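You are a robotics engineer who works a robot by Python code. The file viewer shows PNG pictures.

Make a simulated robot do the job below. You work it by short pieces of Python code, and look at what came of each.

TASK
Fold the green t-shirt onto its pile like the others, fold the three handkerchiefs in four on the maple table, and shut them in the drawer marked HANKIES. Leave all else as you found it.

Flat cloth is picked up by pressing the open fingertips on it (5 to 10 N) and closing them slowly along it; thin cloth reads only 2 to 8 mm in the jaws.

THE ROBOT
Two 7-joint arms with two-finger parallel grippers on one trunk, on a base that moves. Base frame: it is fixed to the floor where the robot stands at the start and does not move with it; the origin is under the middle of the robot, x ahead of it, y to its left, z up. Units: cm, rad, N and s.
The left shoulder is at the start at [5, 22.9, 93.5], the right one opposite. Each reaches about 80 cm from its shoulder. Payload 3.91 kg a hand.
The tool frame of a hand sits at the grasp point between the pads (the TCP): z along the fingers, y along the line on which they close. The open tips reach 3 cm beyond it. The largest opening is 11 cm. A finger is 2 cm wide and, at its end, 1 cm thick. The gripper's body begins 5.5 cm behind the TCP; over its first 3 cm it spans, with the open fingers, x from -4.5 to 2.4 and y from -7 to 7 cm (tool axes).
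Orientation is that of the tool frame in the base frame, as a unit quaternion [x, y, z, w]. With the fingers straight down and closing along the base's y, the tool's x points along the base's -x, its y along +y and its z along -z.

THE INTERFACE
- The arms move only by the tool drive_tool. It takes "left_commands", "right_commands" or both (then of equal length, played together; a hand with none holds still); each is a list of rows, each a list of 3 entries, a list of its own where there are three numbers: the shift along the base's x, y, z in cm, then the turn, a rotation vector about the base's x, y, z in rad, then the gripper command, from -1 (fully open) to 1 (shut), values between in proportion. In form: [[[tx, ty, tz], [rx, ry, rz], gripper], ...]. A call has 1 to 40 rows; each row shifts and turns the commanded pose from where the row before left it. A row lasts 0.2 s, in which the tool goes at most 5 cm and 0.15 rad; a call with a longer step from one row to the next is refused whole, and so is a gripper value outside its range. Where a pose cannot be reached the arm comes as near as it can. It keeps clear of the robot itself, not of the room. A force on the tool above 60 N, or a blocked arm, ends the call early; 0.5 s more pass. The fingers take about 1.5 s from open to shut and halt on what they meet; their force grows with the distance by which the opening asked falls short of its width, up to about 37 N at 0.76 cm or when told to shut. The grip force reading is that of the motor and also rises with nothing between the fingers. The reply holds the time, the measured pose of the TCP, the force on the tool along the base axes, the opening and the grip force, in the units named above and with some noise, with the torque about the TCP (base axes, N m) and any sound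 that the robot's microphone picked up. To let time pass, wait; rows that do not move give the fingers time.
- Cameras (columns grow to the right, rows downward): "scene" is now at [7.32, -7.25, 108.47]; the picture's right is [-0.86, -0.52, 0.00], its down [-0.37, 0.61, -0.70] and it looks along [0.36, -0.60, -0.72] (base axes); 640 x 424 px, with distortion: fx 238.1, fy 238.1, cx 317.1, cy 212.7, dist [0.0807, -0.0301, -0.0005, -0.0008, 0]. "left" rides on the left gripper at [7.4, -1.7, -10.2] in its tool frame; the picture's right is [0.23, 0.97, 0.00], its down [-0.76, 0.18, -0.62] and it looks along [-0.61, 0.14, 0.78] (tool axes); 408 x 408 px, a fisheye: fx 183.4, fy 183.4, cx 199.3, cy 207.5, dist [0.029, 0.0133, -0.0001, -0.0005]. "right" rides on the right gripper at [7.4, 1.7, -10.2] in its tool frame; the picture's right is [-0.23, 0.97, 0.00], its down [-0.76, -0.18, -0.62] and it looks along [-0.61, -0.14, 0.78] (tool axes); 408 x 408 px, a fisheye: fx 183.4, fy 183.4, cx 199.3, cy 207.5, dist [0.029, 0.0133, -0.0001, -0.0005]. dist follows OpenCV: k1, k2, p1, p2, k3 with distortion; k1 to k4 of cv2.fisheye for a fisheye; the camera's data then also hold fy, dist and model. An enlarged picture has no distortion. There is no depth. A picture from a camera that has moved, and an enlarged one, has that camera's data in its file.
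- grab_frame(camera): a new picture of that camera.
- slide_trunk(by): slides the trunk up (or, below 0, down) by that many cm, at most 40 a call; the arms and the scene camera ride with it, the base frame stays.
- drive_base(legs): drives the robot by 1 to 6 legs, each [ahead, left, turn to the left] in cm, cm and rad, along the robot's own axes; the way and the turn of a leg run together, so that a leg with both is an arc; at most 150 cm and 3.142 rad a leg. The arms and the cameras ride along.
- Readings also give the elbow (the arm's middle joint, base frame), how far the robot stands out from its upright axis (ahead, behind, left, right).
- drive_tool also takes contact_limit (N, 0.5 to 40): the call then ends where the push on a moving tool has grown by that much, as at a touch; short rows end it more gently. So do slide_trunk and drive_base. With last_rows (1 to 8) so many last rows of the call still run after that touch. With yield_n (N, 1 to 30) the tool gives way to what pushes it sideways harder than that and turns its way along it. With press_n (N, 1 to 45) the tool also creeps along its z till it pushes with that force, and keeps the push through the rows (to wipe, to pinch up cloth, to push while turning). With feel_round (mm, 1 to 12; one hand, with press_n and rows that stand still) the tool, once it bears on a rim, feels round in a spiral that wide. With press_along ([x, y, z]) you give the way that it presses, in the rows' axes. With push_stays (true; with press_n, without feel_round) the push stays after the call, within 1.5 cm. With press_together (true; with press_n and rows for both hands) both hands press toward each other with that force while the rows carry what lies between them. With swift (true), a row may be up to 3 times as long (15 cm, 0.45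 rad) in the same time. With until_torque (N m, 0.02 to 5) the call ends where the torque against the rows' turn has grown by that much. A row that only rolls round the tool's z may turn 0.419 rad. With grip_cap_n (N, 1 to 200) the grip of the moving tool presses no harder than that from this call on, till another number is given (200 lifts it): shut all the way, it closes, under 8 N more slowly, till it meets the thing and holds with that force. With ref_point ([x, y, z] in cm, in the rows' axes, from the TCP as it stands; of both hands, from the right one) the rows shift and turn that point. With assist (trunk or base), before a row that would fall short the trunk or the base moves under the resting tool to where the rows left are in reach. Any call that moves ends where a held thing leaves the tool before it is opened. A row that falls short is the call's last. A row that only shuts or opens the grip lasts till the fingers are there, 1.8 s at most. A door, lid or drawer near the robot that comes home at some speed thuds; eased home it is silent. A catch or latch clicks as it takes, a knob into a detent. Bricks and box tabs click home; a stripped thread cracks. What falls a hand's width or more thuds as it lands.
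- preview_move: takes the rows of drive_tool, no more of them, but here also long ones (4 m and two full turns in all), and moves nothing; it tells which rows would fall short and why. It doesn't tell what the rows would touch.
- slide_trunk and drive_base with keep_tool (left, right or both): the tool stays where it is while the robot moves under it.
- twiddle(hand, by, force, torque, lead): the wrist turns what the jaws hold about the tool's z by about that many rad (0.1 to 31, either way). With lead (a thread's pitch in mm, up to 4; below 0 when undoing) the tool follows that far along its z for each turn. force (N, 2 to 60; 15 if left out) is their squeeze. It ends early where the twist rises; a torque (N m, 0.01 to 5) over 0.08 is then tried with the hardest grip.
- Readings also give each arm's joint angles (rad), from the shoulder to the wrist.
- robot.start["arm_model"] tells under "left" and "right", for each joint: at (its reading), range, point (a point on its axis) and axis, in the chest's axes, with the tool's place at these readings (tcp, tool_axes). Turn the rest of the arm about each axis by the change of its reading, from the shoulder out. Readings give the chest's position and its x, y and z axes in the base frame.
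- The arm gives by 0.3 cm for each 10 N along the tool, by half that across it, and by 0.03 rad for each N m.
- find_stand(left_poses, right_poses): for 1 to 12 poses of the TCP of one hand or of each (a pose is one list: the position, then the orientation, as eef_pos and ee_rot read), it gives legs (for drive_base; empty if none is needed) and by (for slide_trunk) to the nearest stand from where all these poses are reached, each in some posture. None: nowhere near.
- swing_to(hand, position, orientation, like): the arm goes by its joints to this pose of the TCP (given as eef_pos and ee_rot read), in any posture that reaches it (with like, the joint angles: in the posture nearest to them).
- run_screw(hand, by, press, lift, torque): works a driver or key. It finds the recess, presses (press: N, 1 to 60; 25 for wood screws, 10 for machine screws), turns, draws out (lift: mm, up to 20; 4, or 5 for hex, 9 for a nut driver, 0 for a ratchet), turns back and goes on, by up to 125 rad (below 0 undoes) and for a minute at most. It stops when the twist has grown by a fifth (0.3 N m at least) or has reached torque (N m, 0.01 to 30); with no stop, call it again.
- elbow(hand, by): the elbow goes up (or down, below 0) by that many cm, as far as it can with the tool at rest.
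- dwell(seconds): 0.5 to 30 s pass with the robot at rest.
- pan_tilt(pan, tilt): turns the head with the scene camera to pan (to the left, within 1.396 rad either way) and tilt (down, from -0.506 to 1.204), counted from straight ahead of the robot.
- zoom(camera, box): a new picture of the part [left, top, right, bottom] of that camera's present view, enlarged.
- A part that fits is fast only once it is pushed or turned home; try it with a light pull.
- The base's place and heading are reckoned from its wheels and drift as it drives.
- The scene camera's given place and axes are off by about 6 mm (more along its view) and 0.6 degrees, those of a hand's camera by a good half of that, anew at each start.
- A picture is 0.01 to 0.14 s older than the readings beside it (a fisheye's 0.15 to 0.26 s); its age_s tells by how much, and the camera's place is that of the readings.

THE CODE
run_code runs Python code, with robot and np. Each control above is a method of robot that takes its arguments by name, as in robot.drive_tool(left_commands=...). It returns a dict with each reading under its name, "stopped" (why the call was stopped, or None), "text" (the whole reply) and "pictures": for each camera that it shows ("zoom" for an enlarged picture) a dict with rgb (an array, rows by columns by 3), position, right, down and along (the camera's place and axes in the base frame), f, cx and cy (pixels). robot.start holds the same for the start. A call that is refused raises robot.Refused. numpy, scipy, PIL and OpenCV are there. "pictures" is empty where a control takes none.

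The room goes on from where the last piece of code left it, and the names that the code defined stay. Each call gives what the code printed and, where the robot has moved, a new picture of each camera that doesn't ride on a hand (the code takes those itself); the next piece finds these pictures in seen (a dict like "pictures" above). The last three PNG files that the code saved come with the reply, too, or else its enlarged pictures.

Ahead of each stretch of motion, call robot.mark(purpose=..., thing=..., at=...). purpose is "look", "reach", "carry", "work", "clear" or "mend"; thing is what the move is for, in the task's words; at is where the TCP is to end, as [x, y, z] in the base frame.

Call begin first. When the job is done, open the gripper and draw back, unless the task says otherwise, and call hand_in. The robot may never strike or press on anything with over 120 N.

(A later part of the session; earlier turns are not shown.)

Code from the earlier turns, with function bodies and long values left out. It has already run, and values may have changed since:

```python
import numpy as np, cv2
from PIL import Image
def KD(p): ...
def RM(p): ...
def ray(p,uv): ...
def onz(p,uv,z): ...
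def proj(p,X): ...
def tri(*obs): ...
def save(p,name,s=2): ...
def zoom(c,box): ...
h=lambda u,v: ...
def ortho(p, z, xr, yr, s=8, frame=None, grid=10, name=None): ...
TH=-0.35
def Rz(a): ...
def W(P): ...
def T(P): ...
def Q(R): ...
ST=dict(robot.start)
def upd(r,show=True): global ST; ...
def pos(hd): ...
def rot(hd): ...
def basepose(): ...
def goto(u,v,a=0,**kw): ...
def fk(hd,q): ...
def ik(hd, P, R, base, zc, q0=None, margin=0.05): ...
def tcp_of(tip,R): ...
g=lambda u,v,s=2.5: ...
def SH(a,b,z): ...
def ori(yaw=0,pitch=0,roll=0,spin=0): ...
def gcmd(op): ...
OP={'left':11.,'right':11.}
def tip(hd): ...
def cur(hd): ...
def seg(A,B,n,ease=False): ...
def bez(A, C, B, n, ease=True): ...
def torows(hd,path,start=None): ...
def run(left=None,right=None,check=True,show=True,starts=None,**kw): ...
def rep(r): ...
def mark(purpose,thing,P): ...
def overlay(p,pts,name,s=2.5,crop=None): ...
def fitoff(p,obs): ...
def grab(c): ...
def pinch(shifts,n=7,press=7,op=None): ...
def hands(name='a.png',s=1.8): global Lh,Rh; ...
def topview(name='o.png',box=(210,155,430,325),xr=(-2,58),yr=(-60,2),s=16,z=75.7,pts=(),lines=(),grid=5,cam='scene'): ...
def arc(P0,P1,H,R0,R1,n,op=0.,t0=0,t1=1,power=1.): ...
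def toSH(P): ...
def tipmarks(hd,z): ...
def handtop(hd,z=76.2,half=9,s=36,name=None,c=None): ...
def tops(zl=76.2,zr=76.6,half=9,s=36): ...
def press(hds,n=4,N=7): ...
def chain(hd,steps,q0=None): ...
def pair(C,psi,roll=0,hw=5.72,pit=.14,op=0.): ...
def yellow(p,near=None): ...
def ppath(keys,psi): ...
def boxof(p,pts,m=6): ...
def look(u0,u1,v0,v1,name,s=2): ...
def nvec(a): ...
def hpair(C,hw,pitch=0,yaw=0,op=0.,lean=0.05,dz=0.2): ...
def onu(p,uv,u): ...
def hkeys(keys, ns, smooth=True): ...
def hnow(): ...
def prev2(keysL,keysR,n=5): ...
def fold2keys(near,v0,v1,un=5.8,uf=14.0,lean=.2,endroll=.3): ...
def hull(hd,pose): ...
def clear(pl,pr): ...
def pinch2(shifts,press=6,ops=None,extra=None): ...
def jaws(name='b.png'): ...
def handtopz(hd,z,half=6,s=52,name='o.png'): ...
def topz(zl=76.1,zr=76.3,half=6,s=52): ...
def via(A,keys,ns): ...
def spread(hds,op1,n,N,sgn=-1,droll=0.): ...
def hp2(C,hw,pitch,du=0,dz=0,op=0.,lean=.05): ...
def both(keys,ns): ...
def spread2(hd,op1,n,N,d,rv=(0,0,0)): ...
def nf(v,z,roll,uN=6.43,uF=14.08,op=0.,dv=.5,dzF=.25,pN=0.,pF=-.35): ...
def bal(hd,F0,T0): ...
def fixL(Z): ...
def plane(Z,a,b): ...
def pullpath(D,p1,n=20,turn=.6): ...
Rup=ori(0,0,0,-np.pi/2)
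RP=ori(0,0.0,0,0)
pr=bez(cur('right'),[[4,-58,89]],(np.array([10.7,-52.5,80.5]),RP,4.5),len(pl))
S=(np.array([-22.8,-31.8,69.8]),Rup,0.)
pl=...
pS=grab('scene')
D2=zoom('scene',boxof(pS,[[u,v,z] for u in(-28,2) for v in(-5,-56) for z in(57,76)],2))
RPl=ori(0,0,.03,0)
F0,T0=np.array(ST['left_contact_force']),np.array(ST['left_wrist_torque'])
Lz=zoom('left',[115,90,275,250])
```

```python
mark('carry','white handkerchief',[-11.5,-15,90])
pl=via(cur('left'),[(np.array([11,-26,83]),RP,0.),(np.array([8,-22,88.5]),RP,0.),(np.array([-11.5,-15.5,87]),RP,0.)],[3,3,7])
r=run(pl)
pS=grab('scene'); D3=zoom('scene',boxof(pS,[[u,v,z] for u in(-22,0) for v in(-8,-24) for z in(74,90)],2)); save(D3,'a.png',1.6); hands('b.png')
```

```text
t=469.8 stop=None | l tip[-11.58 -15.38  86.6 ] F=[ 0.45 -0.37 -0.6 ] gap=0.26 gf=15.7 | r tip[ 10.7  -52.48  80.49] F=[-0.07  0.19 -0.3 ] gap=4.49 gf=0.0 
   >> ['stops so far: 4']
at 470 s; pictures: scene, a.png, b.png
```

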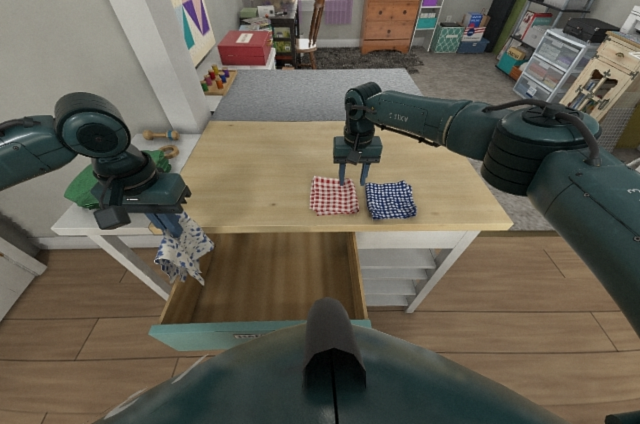

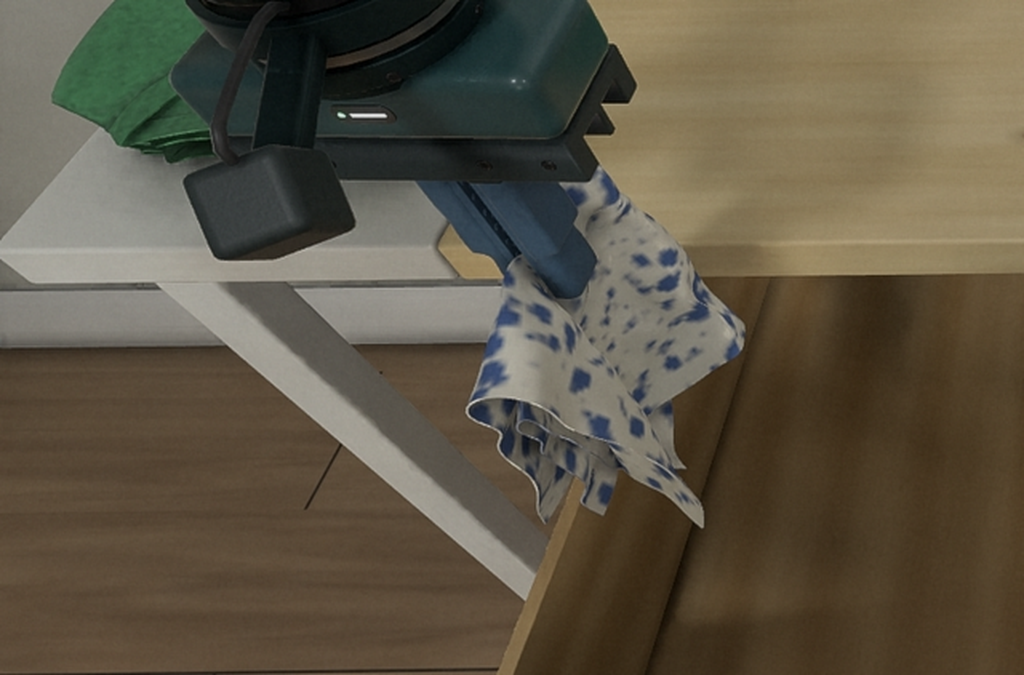

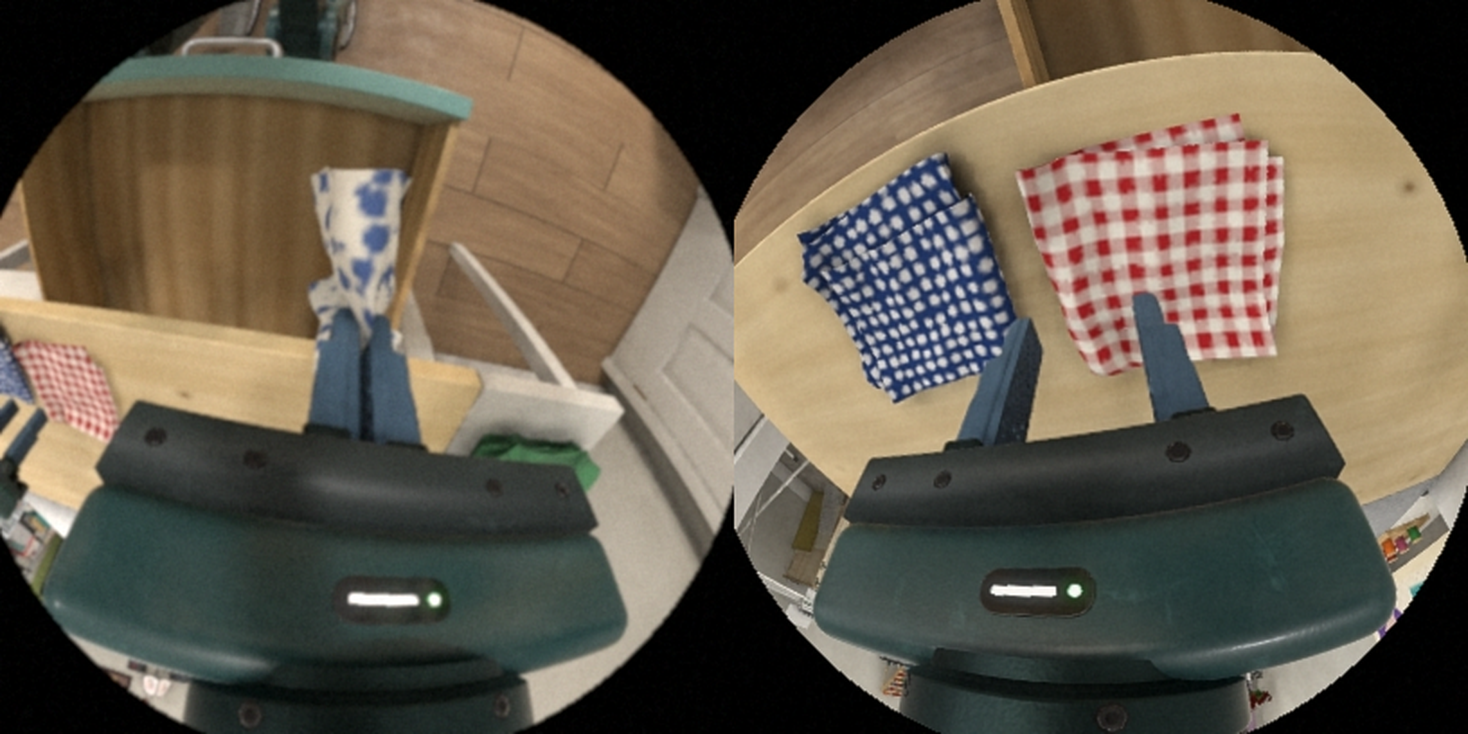

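```python
Lz=zoom('left',[140,70,280,210]); save(Lz,'b.png',2)
c=tip('left')
for nm,uv in [('near right',(703,527)),('far right',(745,337)),('near left',(545,522)),('mid',(603,515))]:
    d=Rz(TH).T@ray(D3,g(*uv,1.6))[0]; o=T(np.array(D3['position']))
    print(nm,[np.round(o+d*(z-o[2])/d[2]-c,1).tolist() for z in(c[2]-8,c[2]-9.5,c[2]-11)])
for uv in [(240,571),(227,610),(1195,560)]: print(T(onz(D2,h(*uv),72.3)))
print(T(onz(D2,h(520,178),59.7)),T(onz(D2,h(403,566),59.7)),T(onz(D2,h(1086,172),59.7)),T(onz(D2,h(1128,556),59.7)),T(onz(D2,h(429,178),71.5)),T(onz(D2,h(277,568),71.5)),T(onz(D2,h(1115,170),71.5)),T(onz(D2,h(1168,556),71.5)))
```

```text
near right [[-6.7, -5.7, -8.0], [-6.0, -4.9, -9.5], [-5.3, -4.2, -11.0]]
far right [[2.5, -4.7, -8.0], [3.5, -3.9, -9.5], [4.5, -3.2, -11.0]]
near left [[-6.6, 0.9, -8.0], [-5.9, 1.8, -9.5], [-5.2, 2.8, -11.0]]
mid [[-6.2, -1.4, -8.0], [-5.5, -0.5, -9.5], [-4.8, 0.4, -11.0]]
[[-23.74 -10.31  72.3 ]]
[[-25.41 -10.47  72.3 ]]
[[-22.89 -54.36  72.3 ]]
[[  7.92 -10.57  59.7 ]] [[-19.61 -11.49  59.7 ]] [[  8.82 -52.68  59.7 ]] [[-18.71 -53.16  59.7 ]] [[ -0.75 -11.06  71.5 ]] [[-23.35 -11.47  71.5 ]] [[  0.19 -52.78  71.5 ]] [[-22.47 -53.28  71.5 ]]
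at 471 s; pictures: b.png
```

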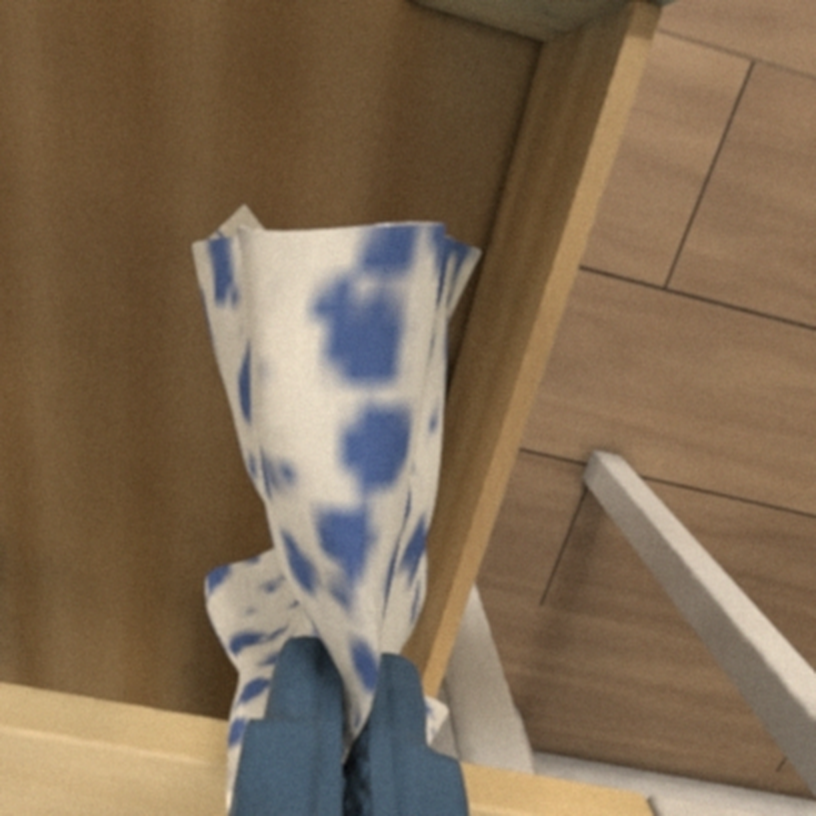

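```python
u=-11.6
def K(v,z,roll,op=0.,u=-11.6): return (np.array([u,v,z]),ori(0,0,roll,0),op)
pl=via(cur('left'),[K(-15.3,71.8,0),K(-18,69.6,.03),K(-26,68.2,.12),K(-33.5,64.7,.27),K(-37,61.4,.38)],[5,2,4,4,3])
mark('carry','white handkerchief',[u,-38,64.2])
r=run(pl)
pS=grab('scene'); D3=zoom('scene',boxof(pS,[[a,b,z] for a in(-22,0) for b in(-20,-46) for z in(59,64)],2)); save(D3,'a.png',1.8)
Lz=zoom('left',[110,60,330,280]); save(Lz,'b.png',2)
```

```text
t=474.9 stop=None | l tip[-11.53 -36.92  61.47] F=[ 0.33 -0.62 -0.7 ] gap=0.26 gf=15.5 | r tip[ 10.69 -52.45  80.52] F=[-0.2   0.25 -0.3 ] gap=4.49 gf=0.0 
   >> ['stops so far: 4']
at 475 s; pictures: scene, a.png, b.png
```

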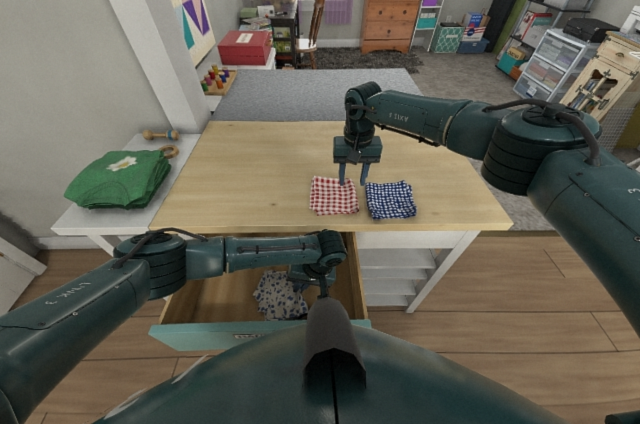

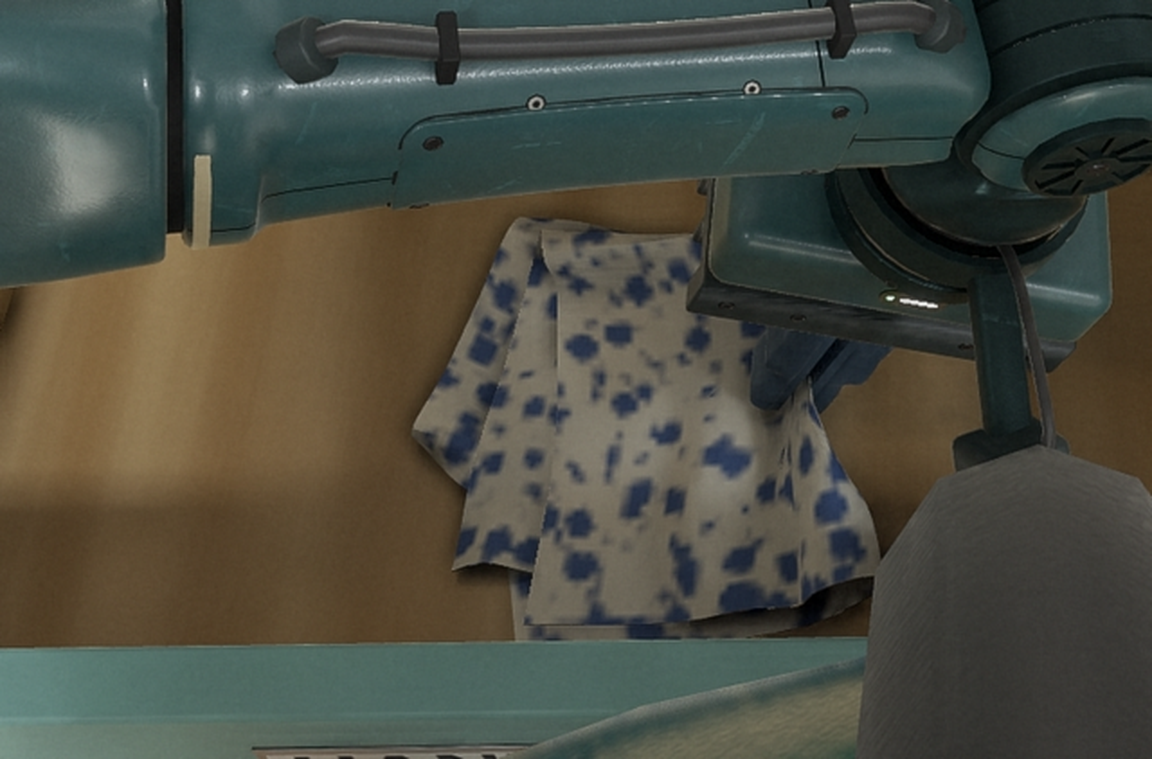

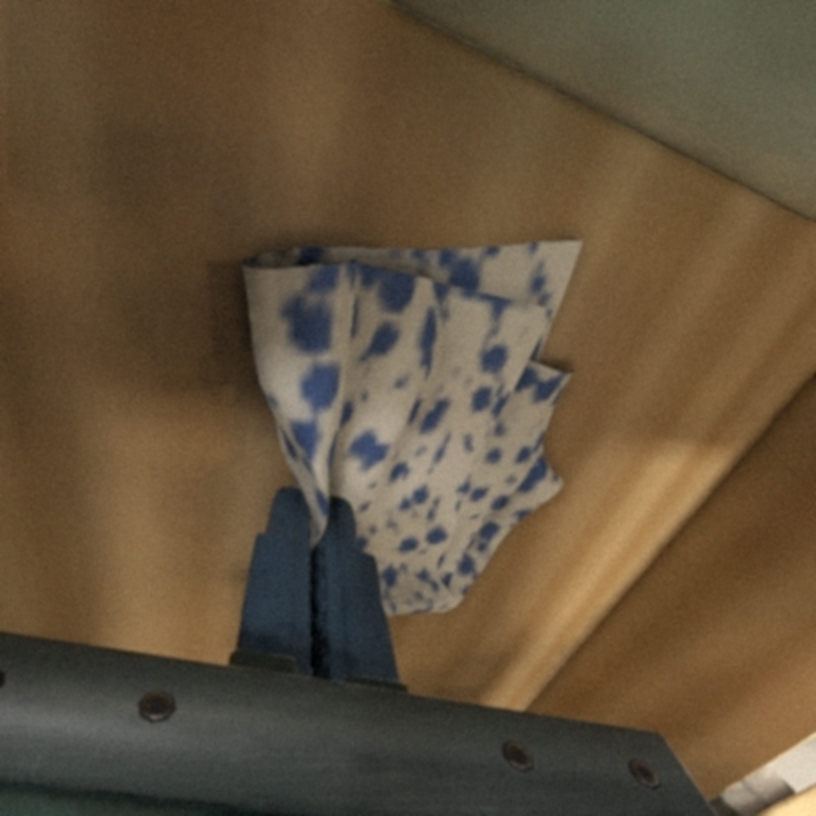

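```python
Z=topview('c.png',box=(235,255,335,335),xr=(-22,0),yr=(-44,-20),s=36,z=60.0,grid=2)
a=handtopz('left',60.1,14,30,'o.png')
```

```text
at 475 s; pictures: c.png, o.png
```

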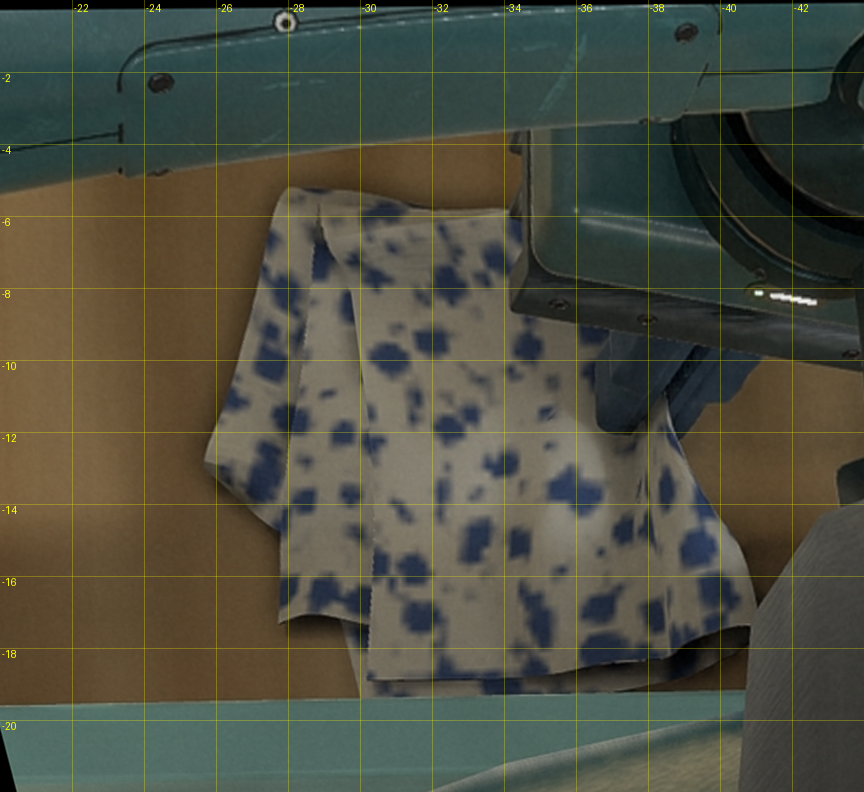

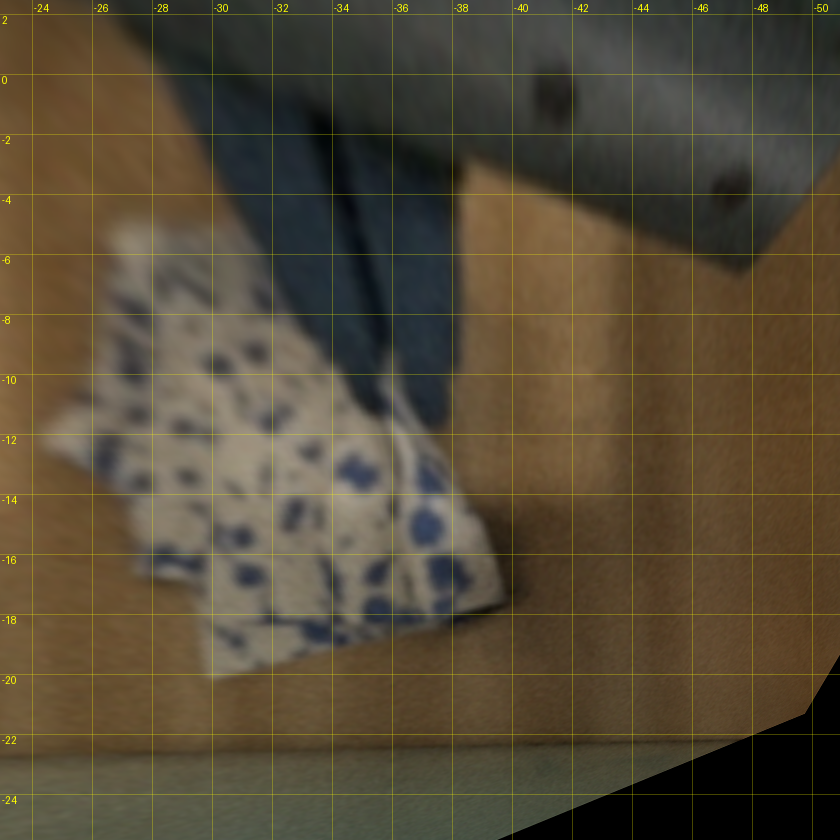

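```python
mark('mend','white handkerchief',[-8,-39.5,67.5])
pl=via(cur('left'),[K(-37.9,61.9,.33,3.0),K(-41.3,63.6,.12,4.0),(np.array([-8.2,-39.5,65]),ori(0,.15,0,0),4.2)],[3,3,3])
r=run(pl)
Z=topview('c.png',box=(235,255,335,335),xr=(-22,0),yr=(-46,-22),s=36,z=60.0,grid=2)
a=handtopz('left',60.3,12,36,'o.png')
```

```text
t=477.1 stop=None | l tip[ -8.19 -39.59  64.97] F=[ 0.16 -1.01 -0.3 ] gap=4.03 gf=0.0 | r tip[ 10.69 -52.46  80.51] F=[-0.22  0.03 -0.3 ] gap=4.49 gf=0.1 
   >> ['stops so far: 4']
at 477 s; pictures: scene, c.png, o.png
```

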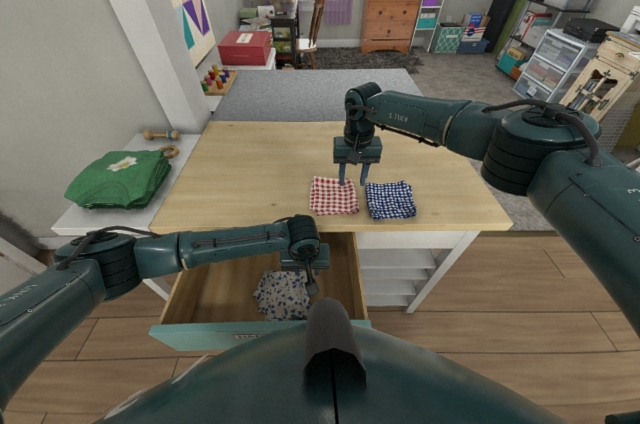

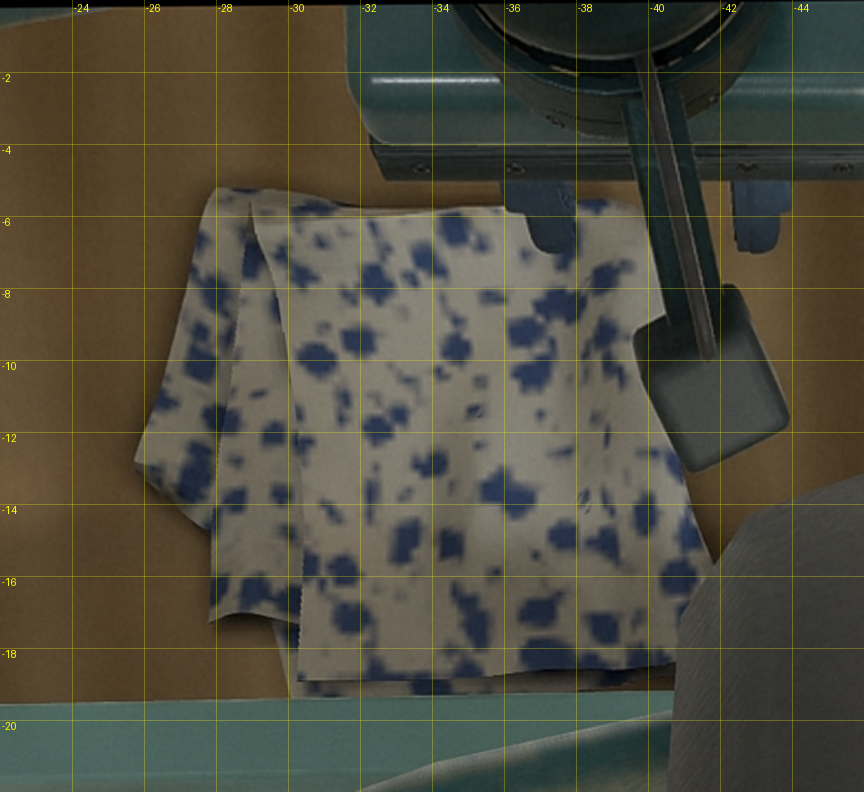

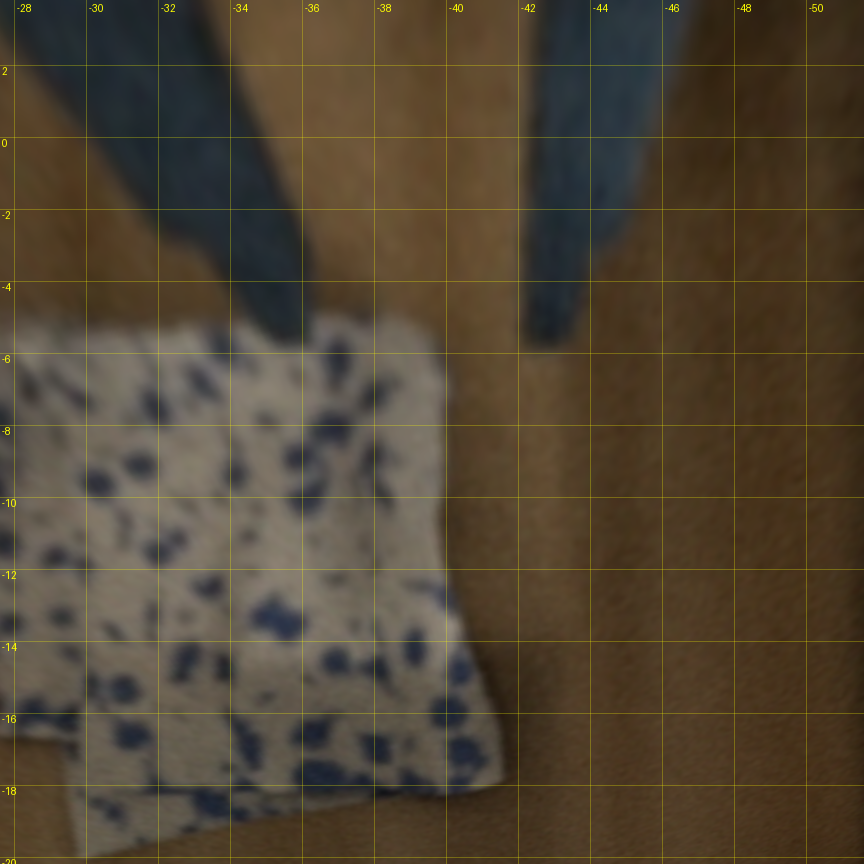

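```python
S=grab('scene'); save(S,'s.png',2)
Z=topview('o.png',box=(235,255,335,335),xr=(-26,0),yr=(-55,-10),s=24,z=60,grid=5)
hands('a.png')
print(tip('left'),tip('right'),OP)
```

```text
[ -8.19 -39.59  64.97] [ 10.69 -52.46  80.51] {'left': 4.2, 'right': 4.5}
at 477 s; pictures: s.png, o.png, a.png
```

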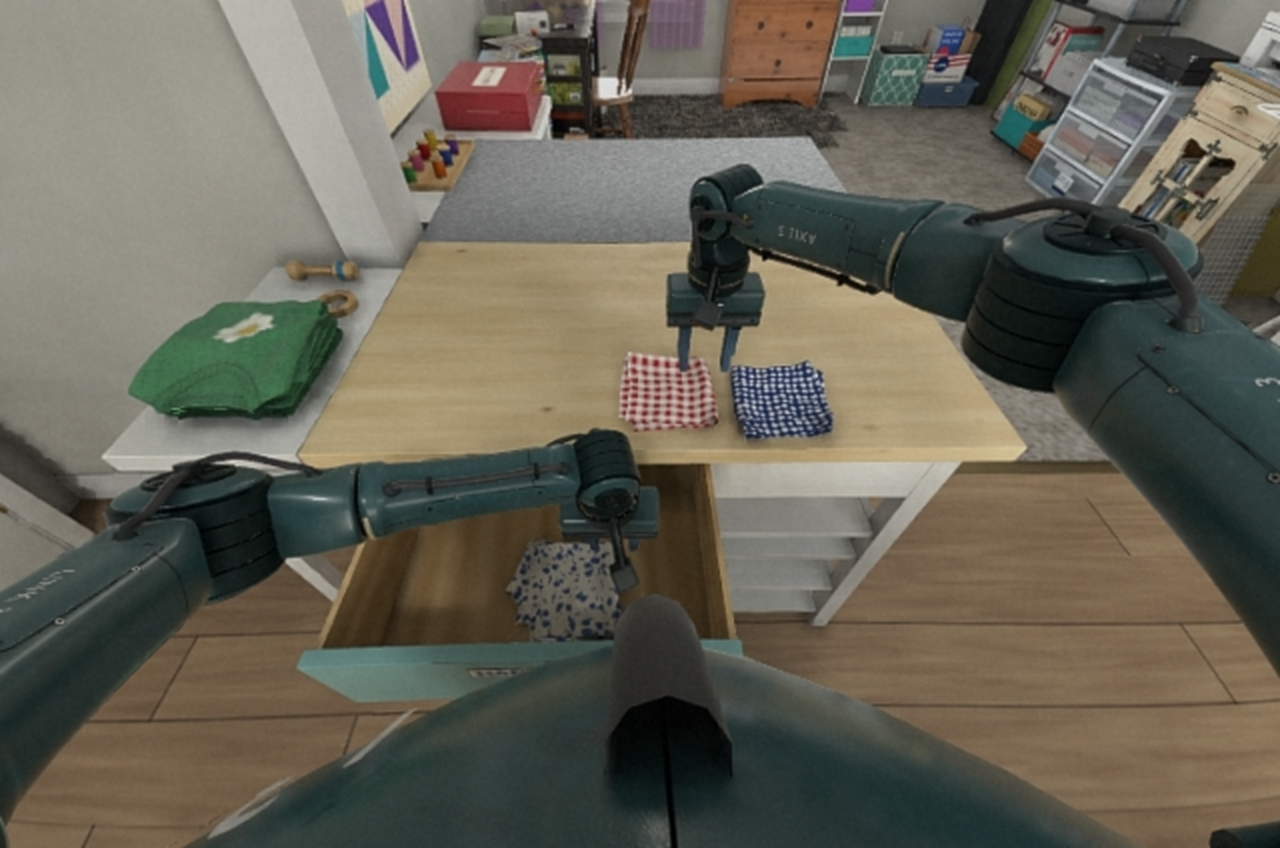

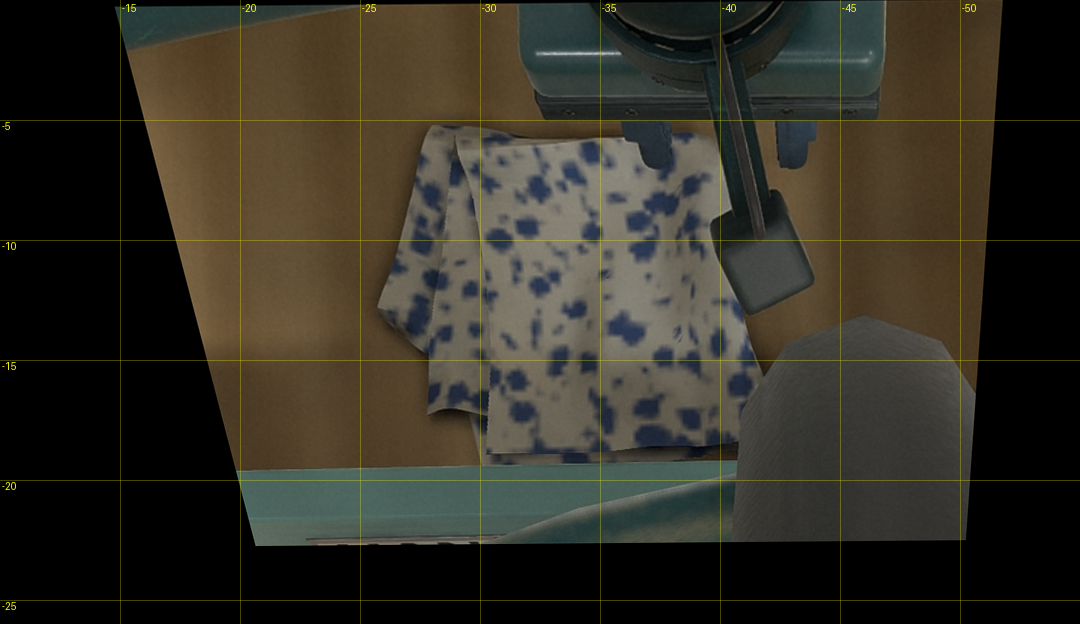

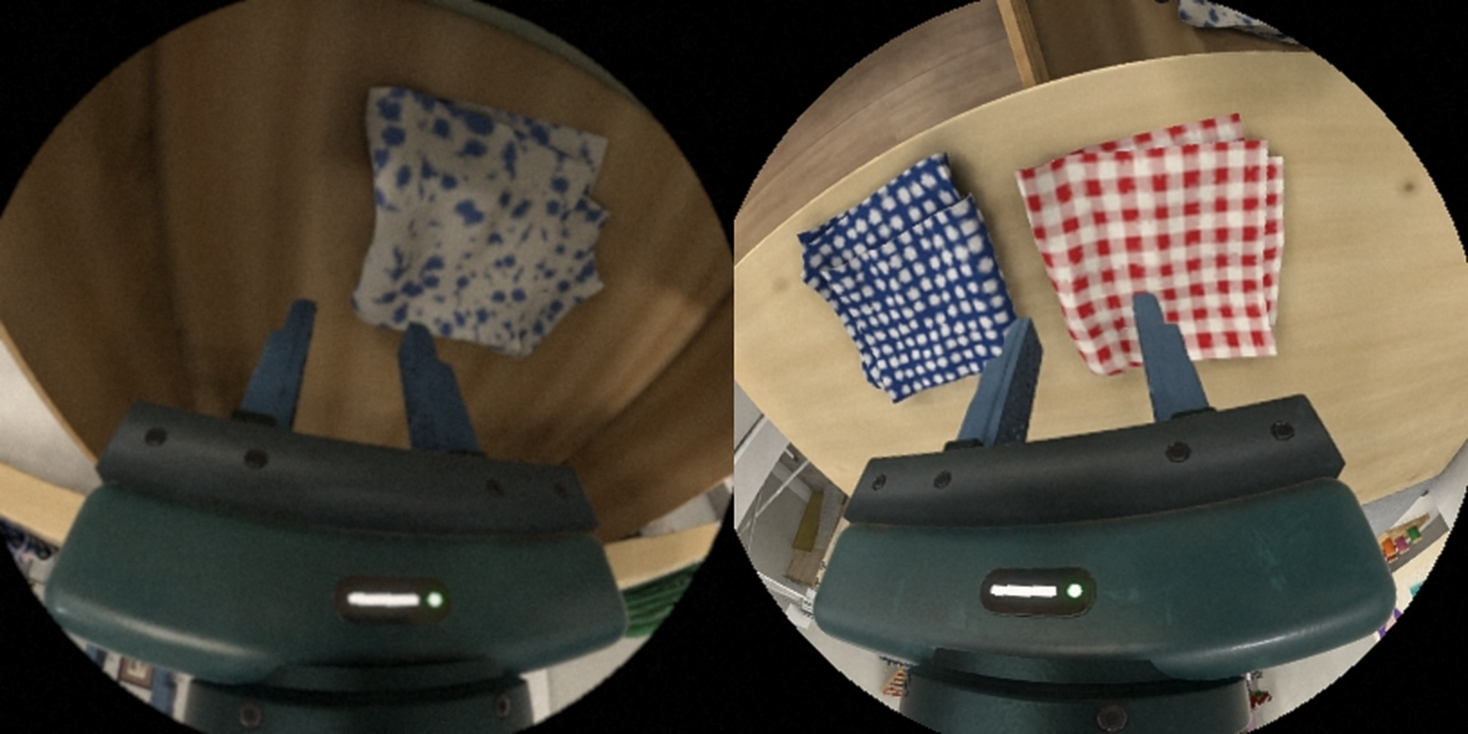

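```python
def handview(hd,c,z,half,s,name,gain=1.0):
    p=grab(hd); pts=[[c[0]+a,c[1]+b,z] for a in(-half,half) for b in(-half,half)]
    uv=proj(p,W(np.array(pts))); m=(uv.max(0)+uv.min(0))/2; w=max(np.ptp(uv[:,0]),np.ptp(uv[:,1]))/2
    Z=dict(zoom(hd,[max(0,int(m[0]-w)),max(0,int(m[1]-w)),min(407,int(m[0]+w)),min(407,int(m[1]+w))]))
    k=Z['f']/183.4
    if hd=='left': Z['cx']+=3*k;Z['cy']+=2.5*k
    else: Z['cx']-=5*k;Z['cy']-=2*k
    Z['rgb']=np.clip(Z['rgb'].astype(float)*gain,0,255).astype(np.uint8)
    ortho(Z,z,(c[0]-half,c[0]+half),(c[1]-half,c[1]+half),s,frame=W,name=name,grid=2)
    return Z
Z=handview('left',(-12.5,-33.5),60.2,10,45,'o.png',1.8); save(Z,'z.png',2)
Z2=handview('right',(9.5,-49),76.6,10,45,'r.png')
```

```text
at 477 s; pictures: o.png, z.png, r.png
```

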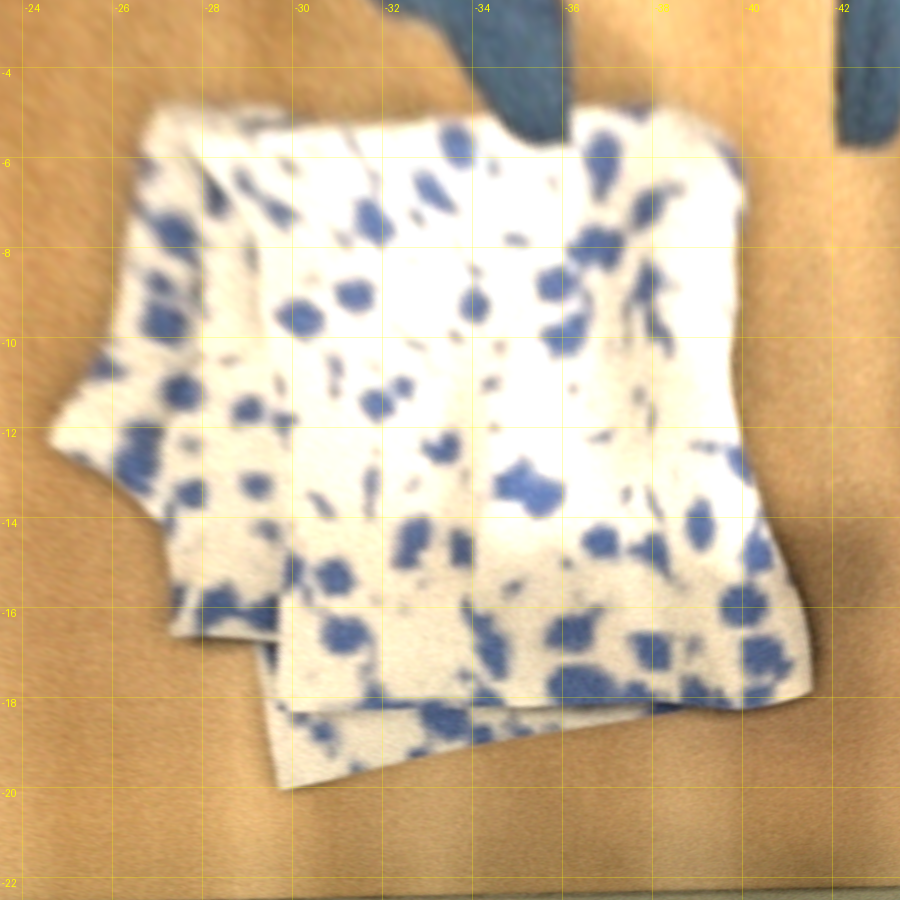

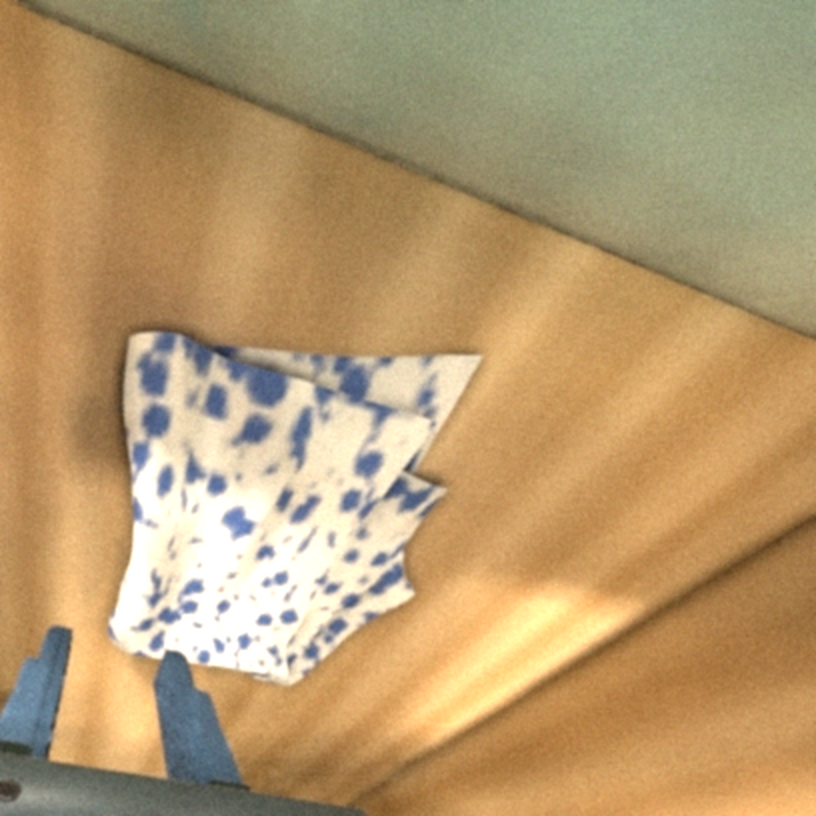

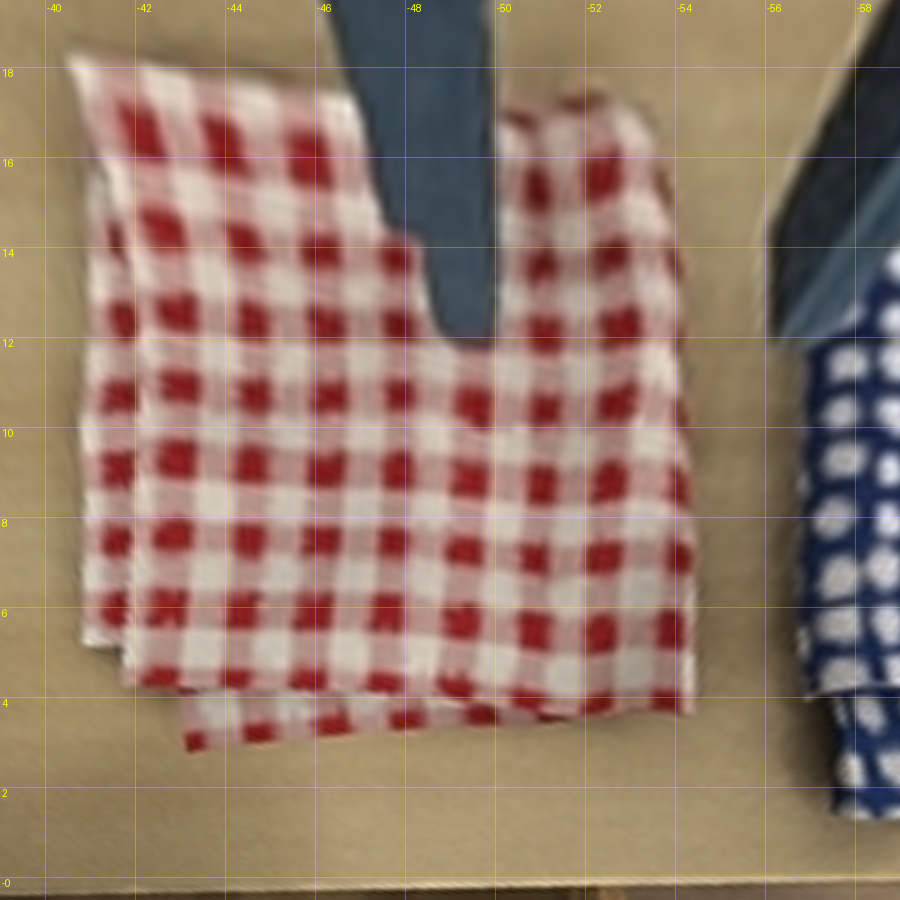

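```python
P=(np.array([-7.0,-38.6,61.2]),ori(0,.15,.04,0),4.3)
H=hull('left',(P[0]-[0,0,1.2],P[1],P[2])); m=(H[:,2]>71.5)&(H[:,2]<77); print('max u near table edge',H[m,0].max(), 'min v',H[H[:,2]<72,1].min())
mark('mend','white handkerchief',P[0])
run(left=seg(cur('left'),P,4,True)+[P,P])
F0=np.array(ST['left_contact_force']);T0=np.array(ST['left_wrist_torque'])
press(['left'],5,7); print(tip('left'),bal('left',F0,T0))
Image.fromarray(handtopz('left',60.2,6,60)).save('o.png')
```

```text
max u near table edge -4.249766230957302 min v -46.05427808977314
t=478.3 stop=None | l tip[ -7.03 -38.63  61.19] F=[ 0.39 -0.5  -0.4 ] gap=4.36 gf=0.0 | r tip[ 10.69 -52.46  80.52] F=[-0.13  0.06 -0.1 ] gap=4.49 gf=0.0 
   >> ['stops so far: 4']
t=479.6 stop=None | l tip[ -7.03 -38.55  59.83] F=[ 0.51 -0.24  2.2 ] gap=4.36 gf=0.8 | r tip[ 10.67 -52.46  80.54] F=[0.09 0.03 0.  ] gap=4.49 gf=0.0 
   >> ['stops so far: 4']
[ -7.03 -38.55  59.83] (2.6, array([-1.17,  3.48]))
at 480 s; pictures: scene, o.png
```

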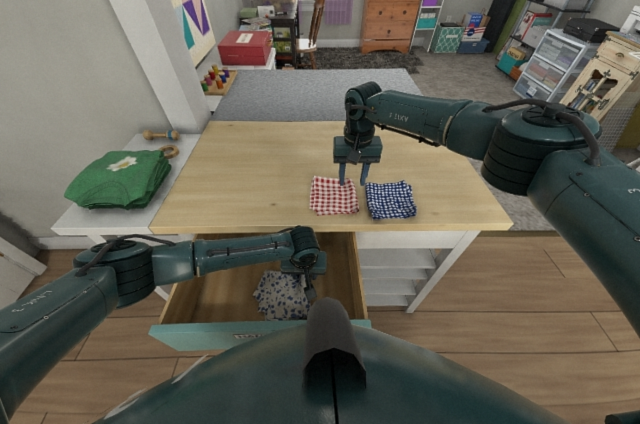

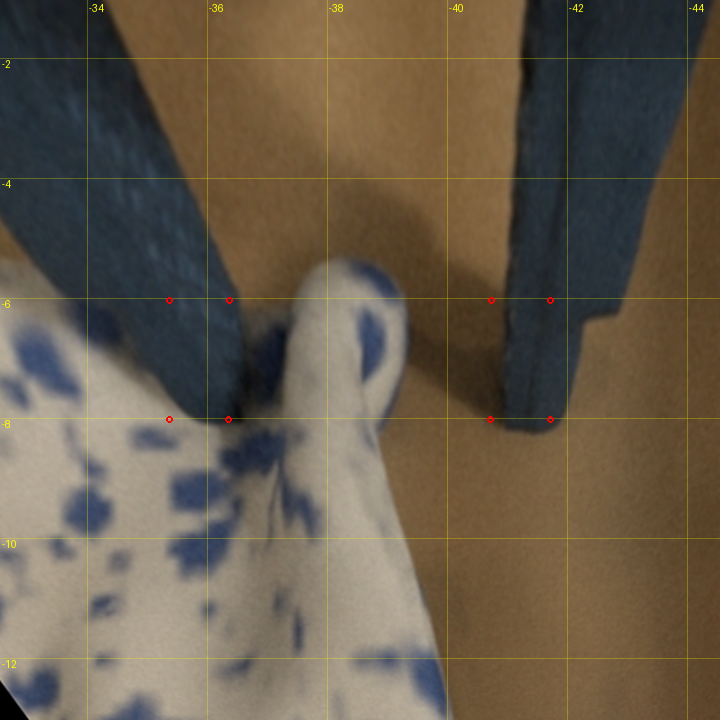

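```python
press(['left'],3,6.5); print(tip('left'),bal('left',F0,T0))
pinch({'left':(0,1.6,0)},7,6); print(tip('left'),bal('left',F0,T0))
Image.fromarray(handtopz('left',59.9,7,55)).save('o.png'); save(zoom('left',[140,110,270,240]),'z.png',2)
```

```text
t=480.5 stop=None | l tip[ -7.03 -38.55  59.81] F=[0.75 0.27 6.9 ] gap=4.36 gf=1.0 | r tip[ 10.66 -52.47  80.53] F=[ 0.09  0.03 -0.3 ] gap=4.49 gf=0.0 
   >> ['stops so far: 4']
[ -7.03 -38.55  59.81] (7.3, array([-1.07,  2.47]))
t=482.5 stop=None | l tip[ -6.97 -37.24  59.87] F=[ 0.1  -2.31  5.7 ] gap=0.73 gf=8.9 | r tip[ 10.67 -52.48  80.53] F=[ 0.06  0.13 -0.2 ] gap=4.49 gf=0.0 
   >> ['stops so far: 4']
[ -6.97 -37.24  59.87] (6.1, array([-0.84,  1.28]))
at 483 s; pictures: scene, o.png, z.png
```

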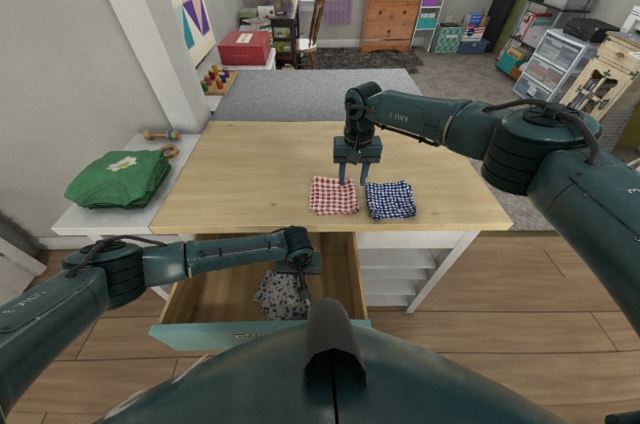

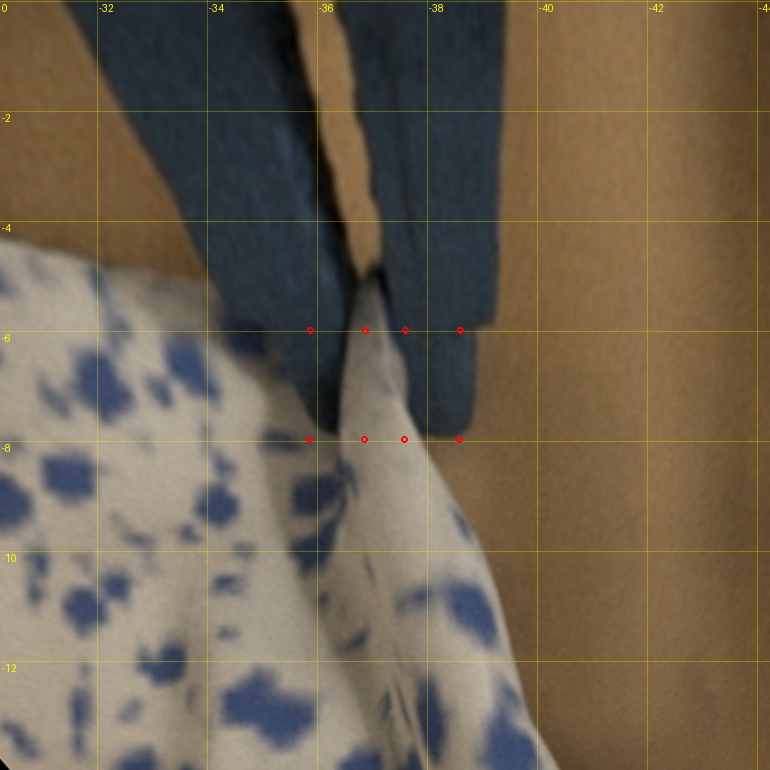

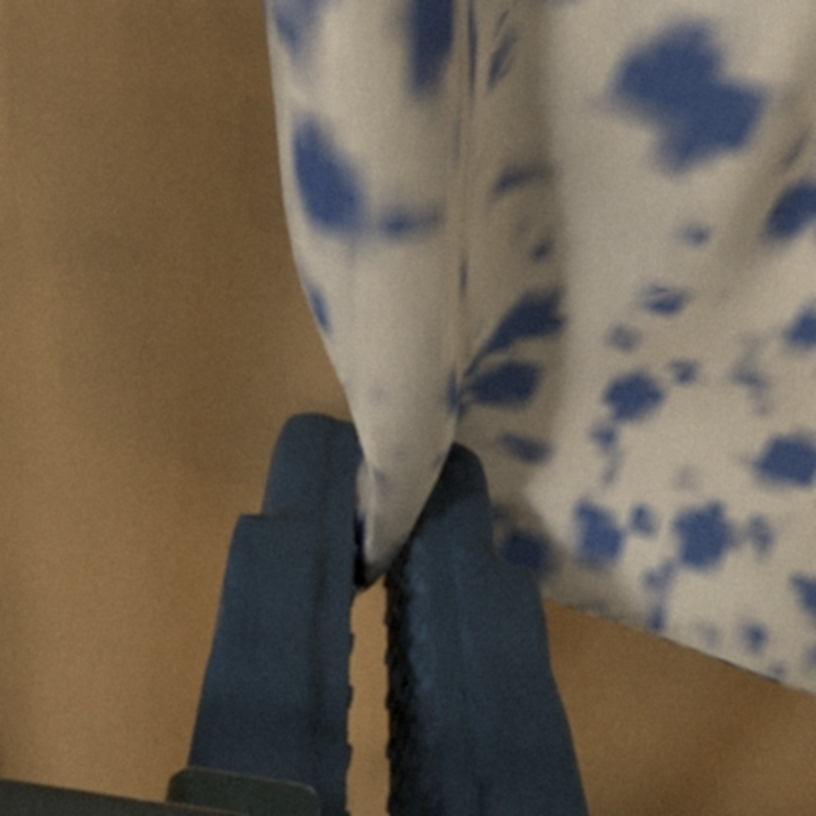

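```python
def chk(hd,path):
    # least clearances (cm) of the hand's hull to the drawer's walls, front and the table's edge
    out=dict(left=99,right=99,front=99,table=99,floor=99)
    def dbox(H,lo,hi): 
        d=np.maximum(np.maximum(np.array(lo)-H,H-np.array(hi)),0); return np.linalg.norm(d,axis=1).min()
    dv=.7 if hd=='left' else 0
    for p in path:
        H=hull(hd,p)
        out['left']=min(out['left'],dbox(H,[-25,-11.2+dv,58],[0,-9.7+dv,71.7]))
        out['right']=min(out['right'],dbox(H,[-25,-54.5+dv,58],[0,-53+dv,71.7]))
        out['front']=min(out['front'],dbox(H,[-25,-56,56],[-23.1,-8,72.5]))
        out['table']=min(out['table'],dbox(H,[-1.15,-95,72.3],[55,0,76.1]))
        out['floor']=min(out['floor'],H[:,2].min()-59.8)
    return {k:round(float(v),1) for k,v in out.items()}
A=cur('left'); A=(A[0],A[1],0.)
path=via(A,[(A[0]+[0,0,.6],A[1],0.),(np.array([-7.8,-36,66.]),ori(0,.25,0,0),0.),(np.array([-9.6,-35.5,73.]),ori(0,.5,0,0),0.),(np.array([-10.5,-38,78.5]),ori(0,.7,0,0),0.)],[2,4,4,4])
path+= [path[-1]]*2
print(chk('left',path))
mark('mend','white handkerchief',path[-1][0])
run(left=path)
hands('a.png'); save(zoom('scene',[245,225,345,325]),'z.png',2)
```

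```text
{'left': 18.7, 'right': 7.7, 'front': 3.9, 'table': 3.1, 'floor': 0.2}
t=485.9 stop=None | l tip[-10.56 -37.76  78.22] F=[ 0.72 -0.8  -0.7 ] gap=0.3 gf=37.0 | r tip[ 10.68 -52.47  80.5 ] F=[-0.07  0.19  0.1 ] gap=4.49 gf=0.0 
   >> ['stops so far: 4']
at 486 s; pictures: scene, a.png, z.png
```

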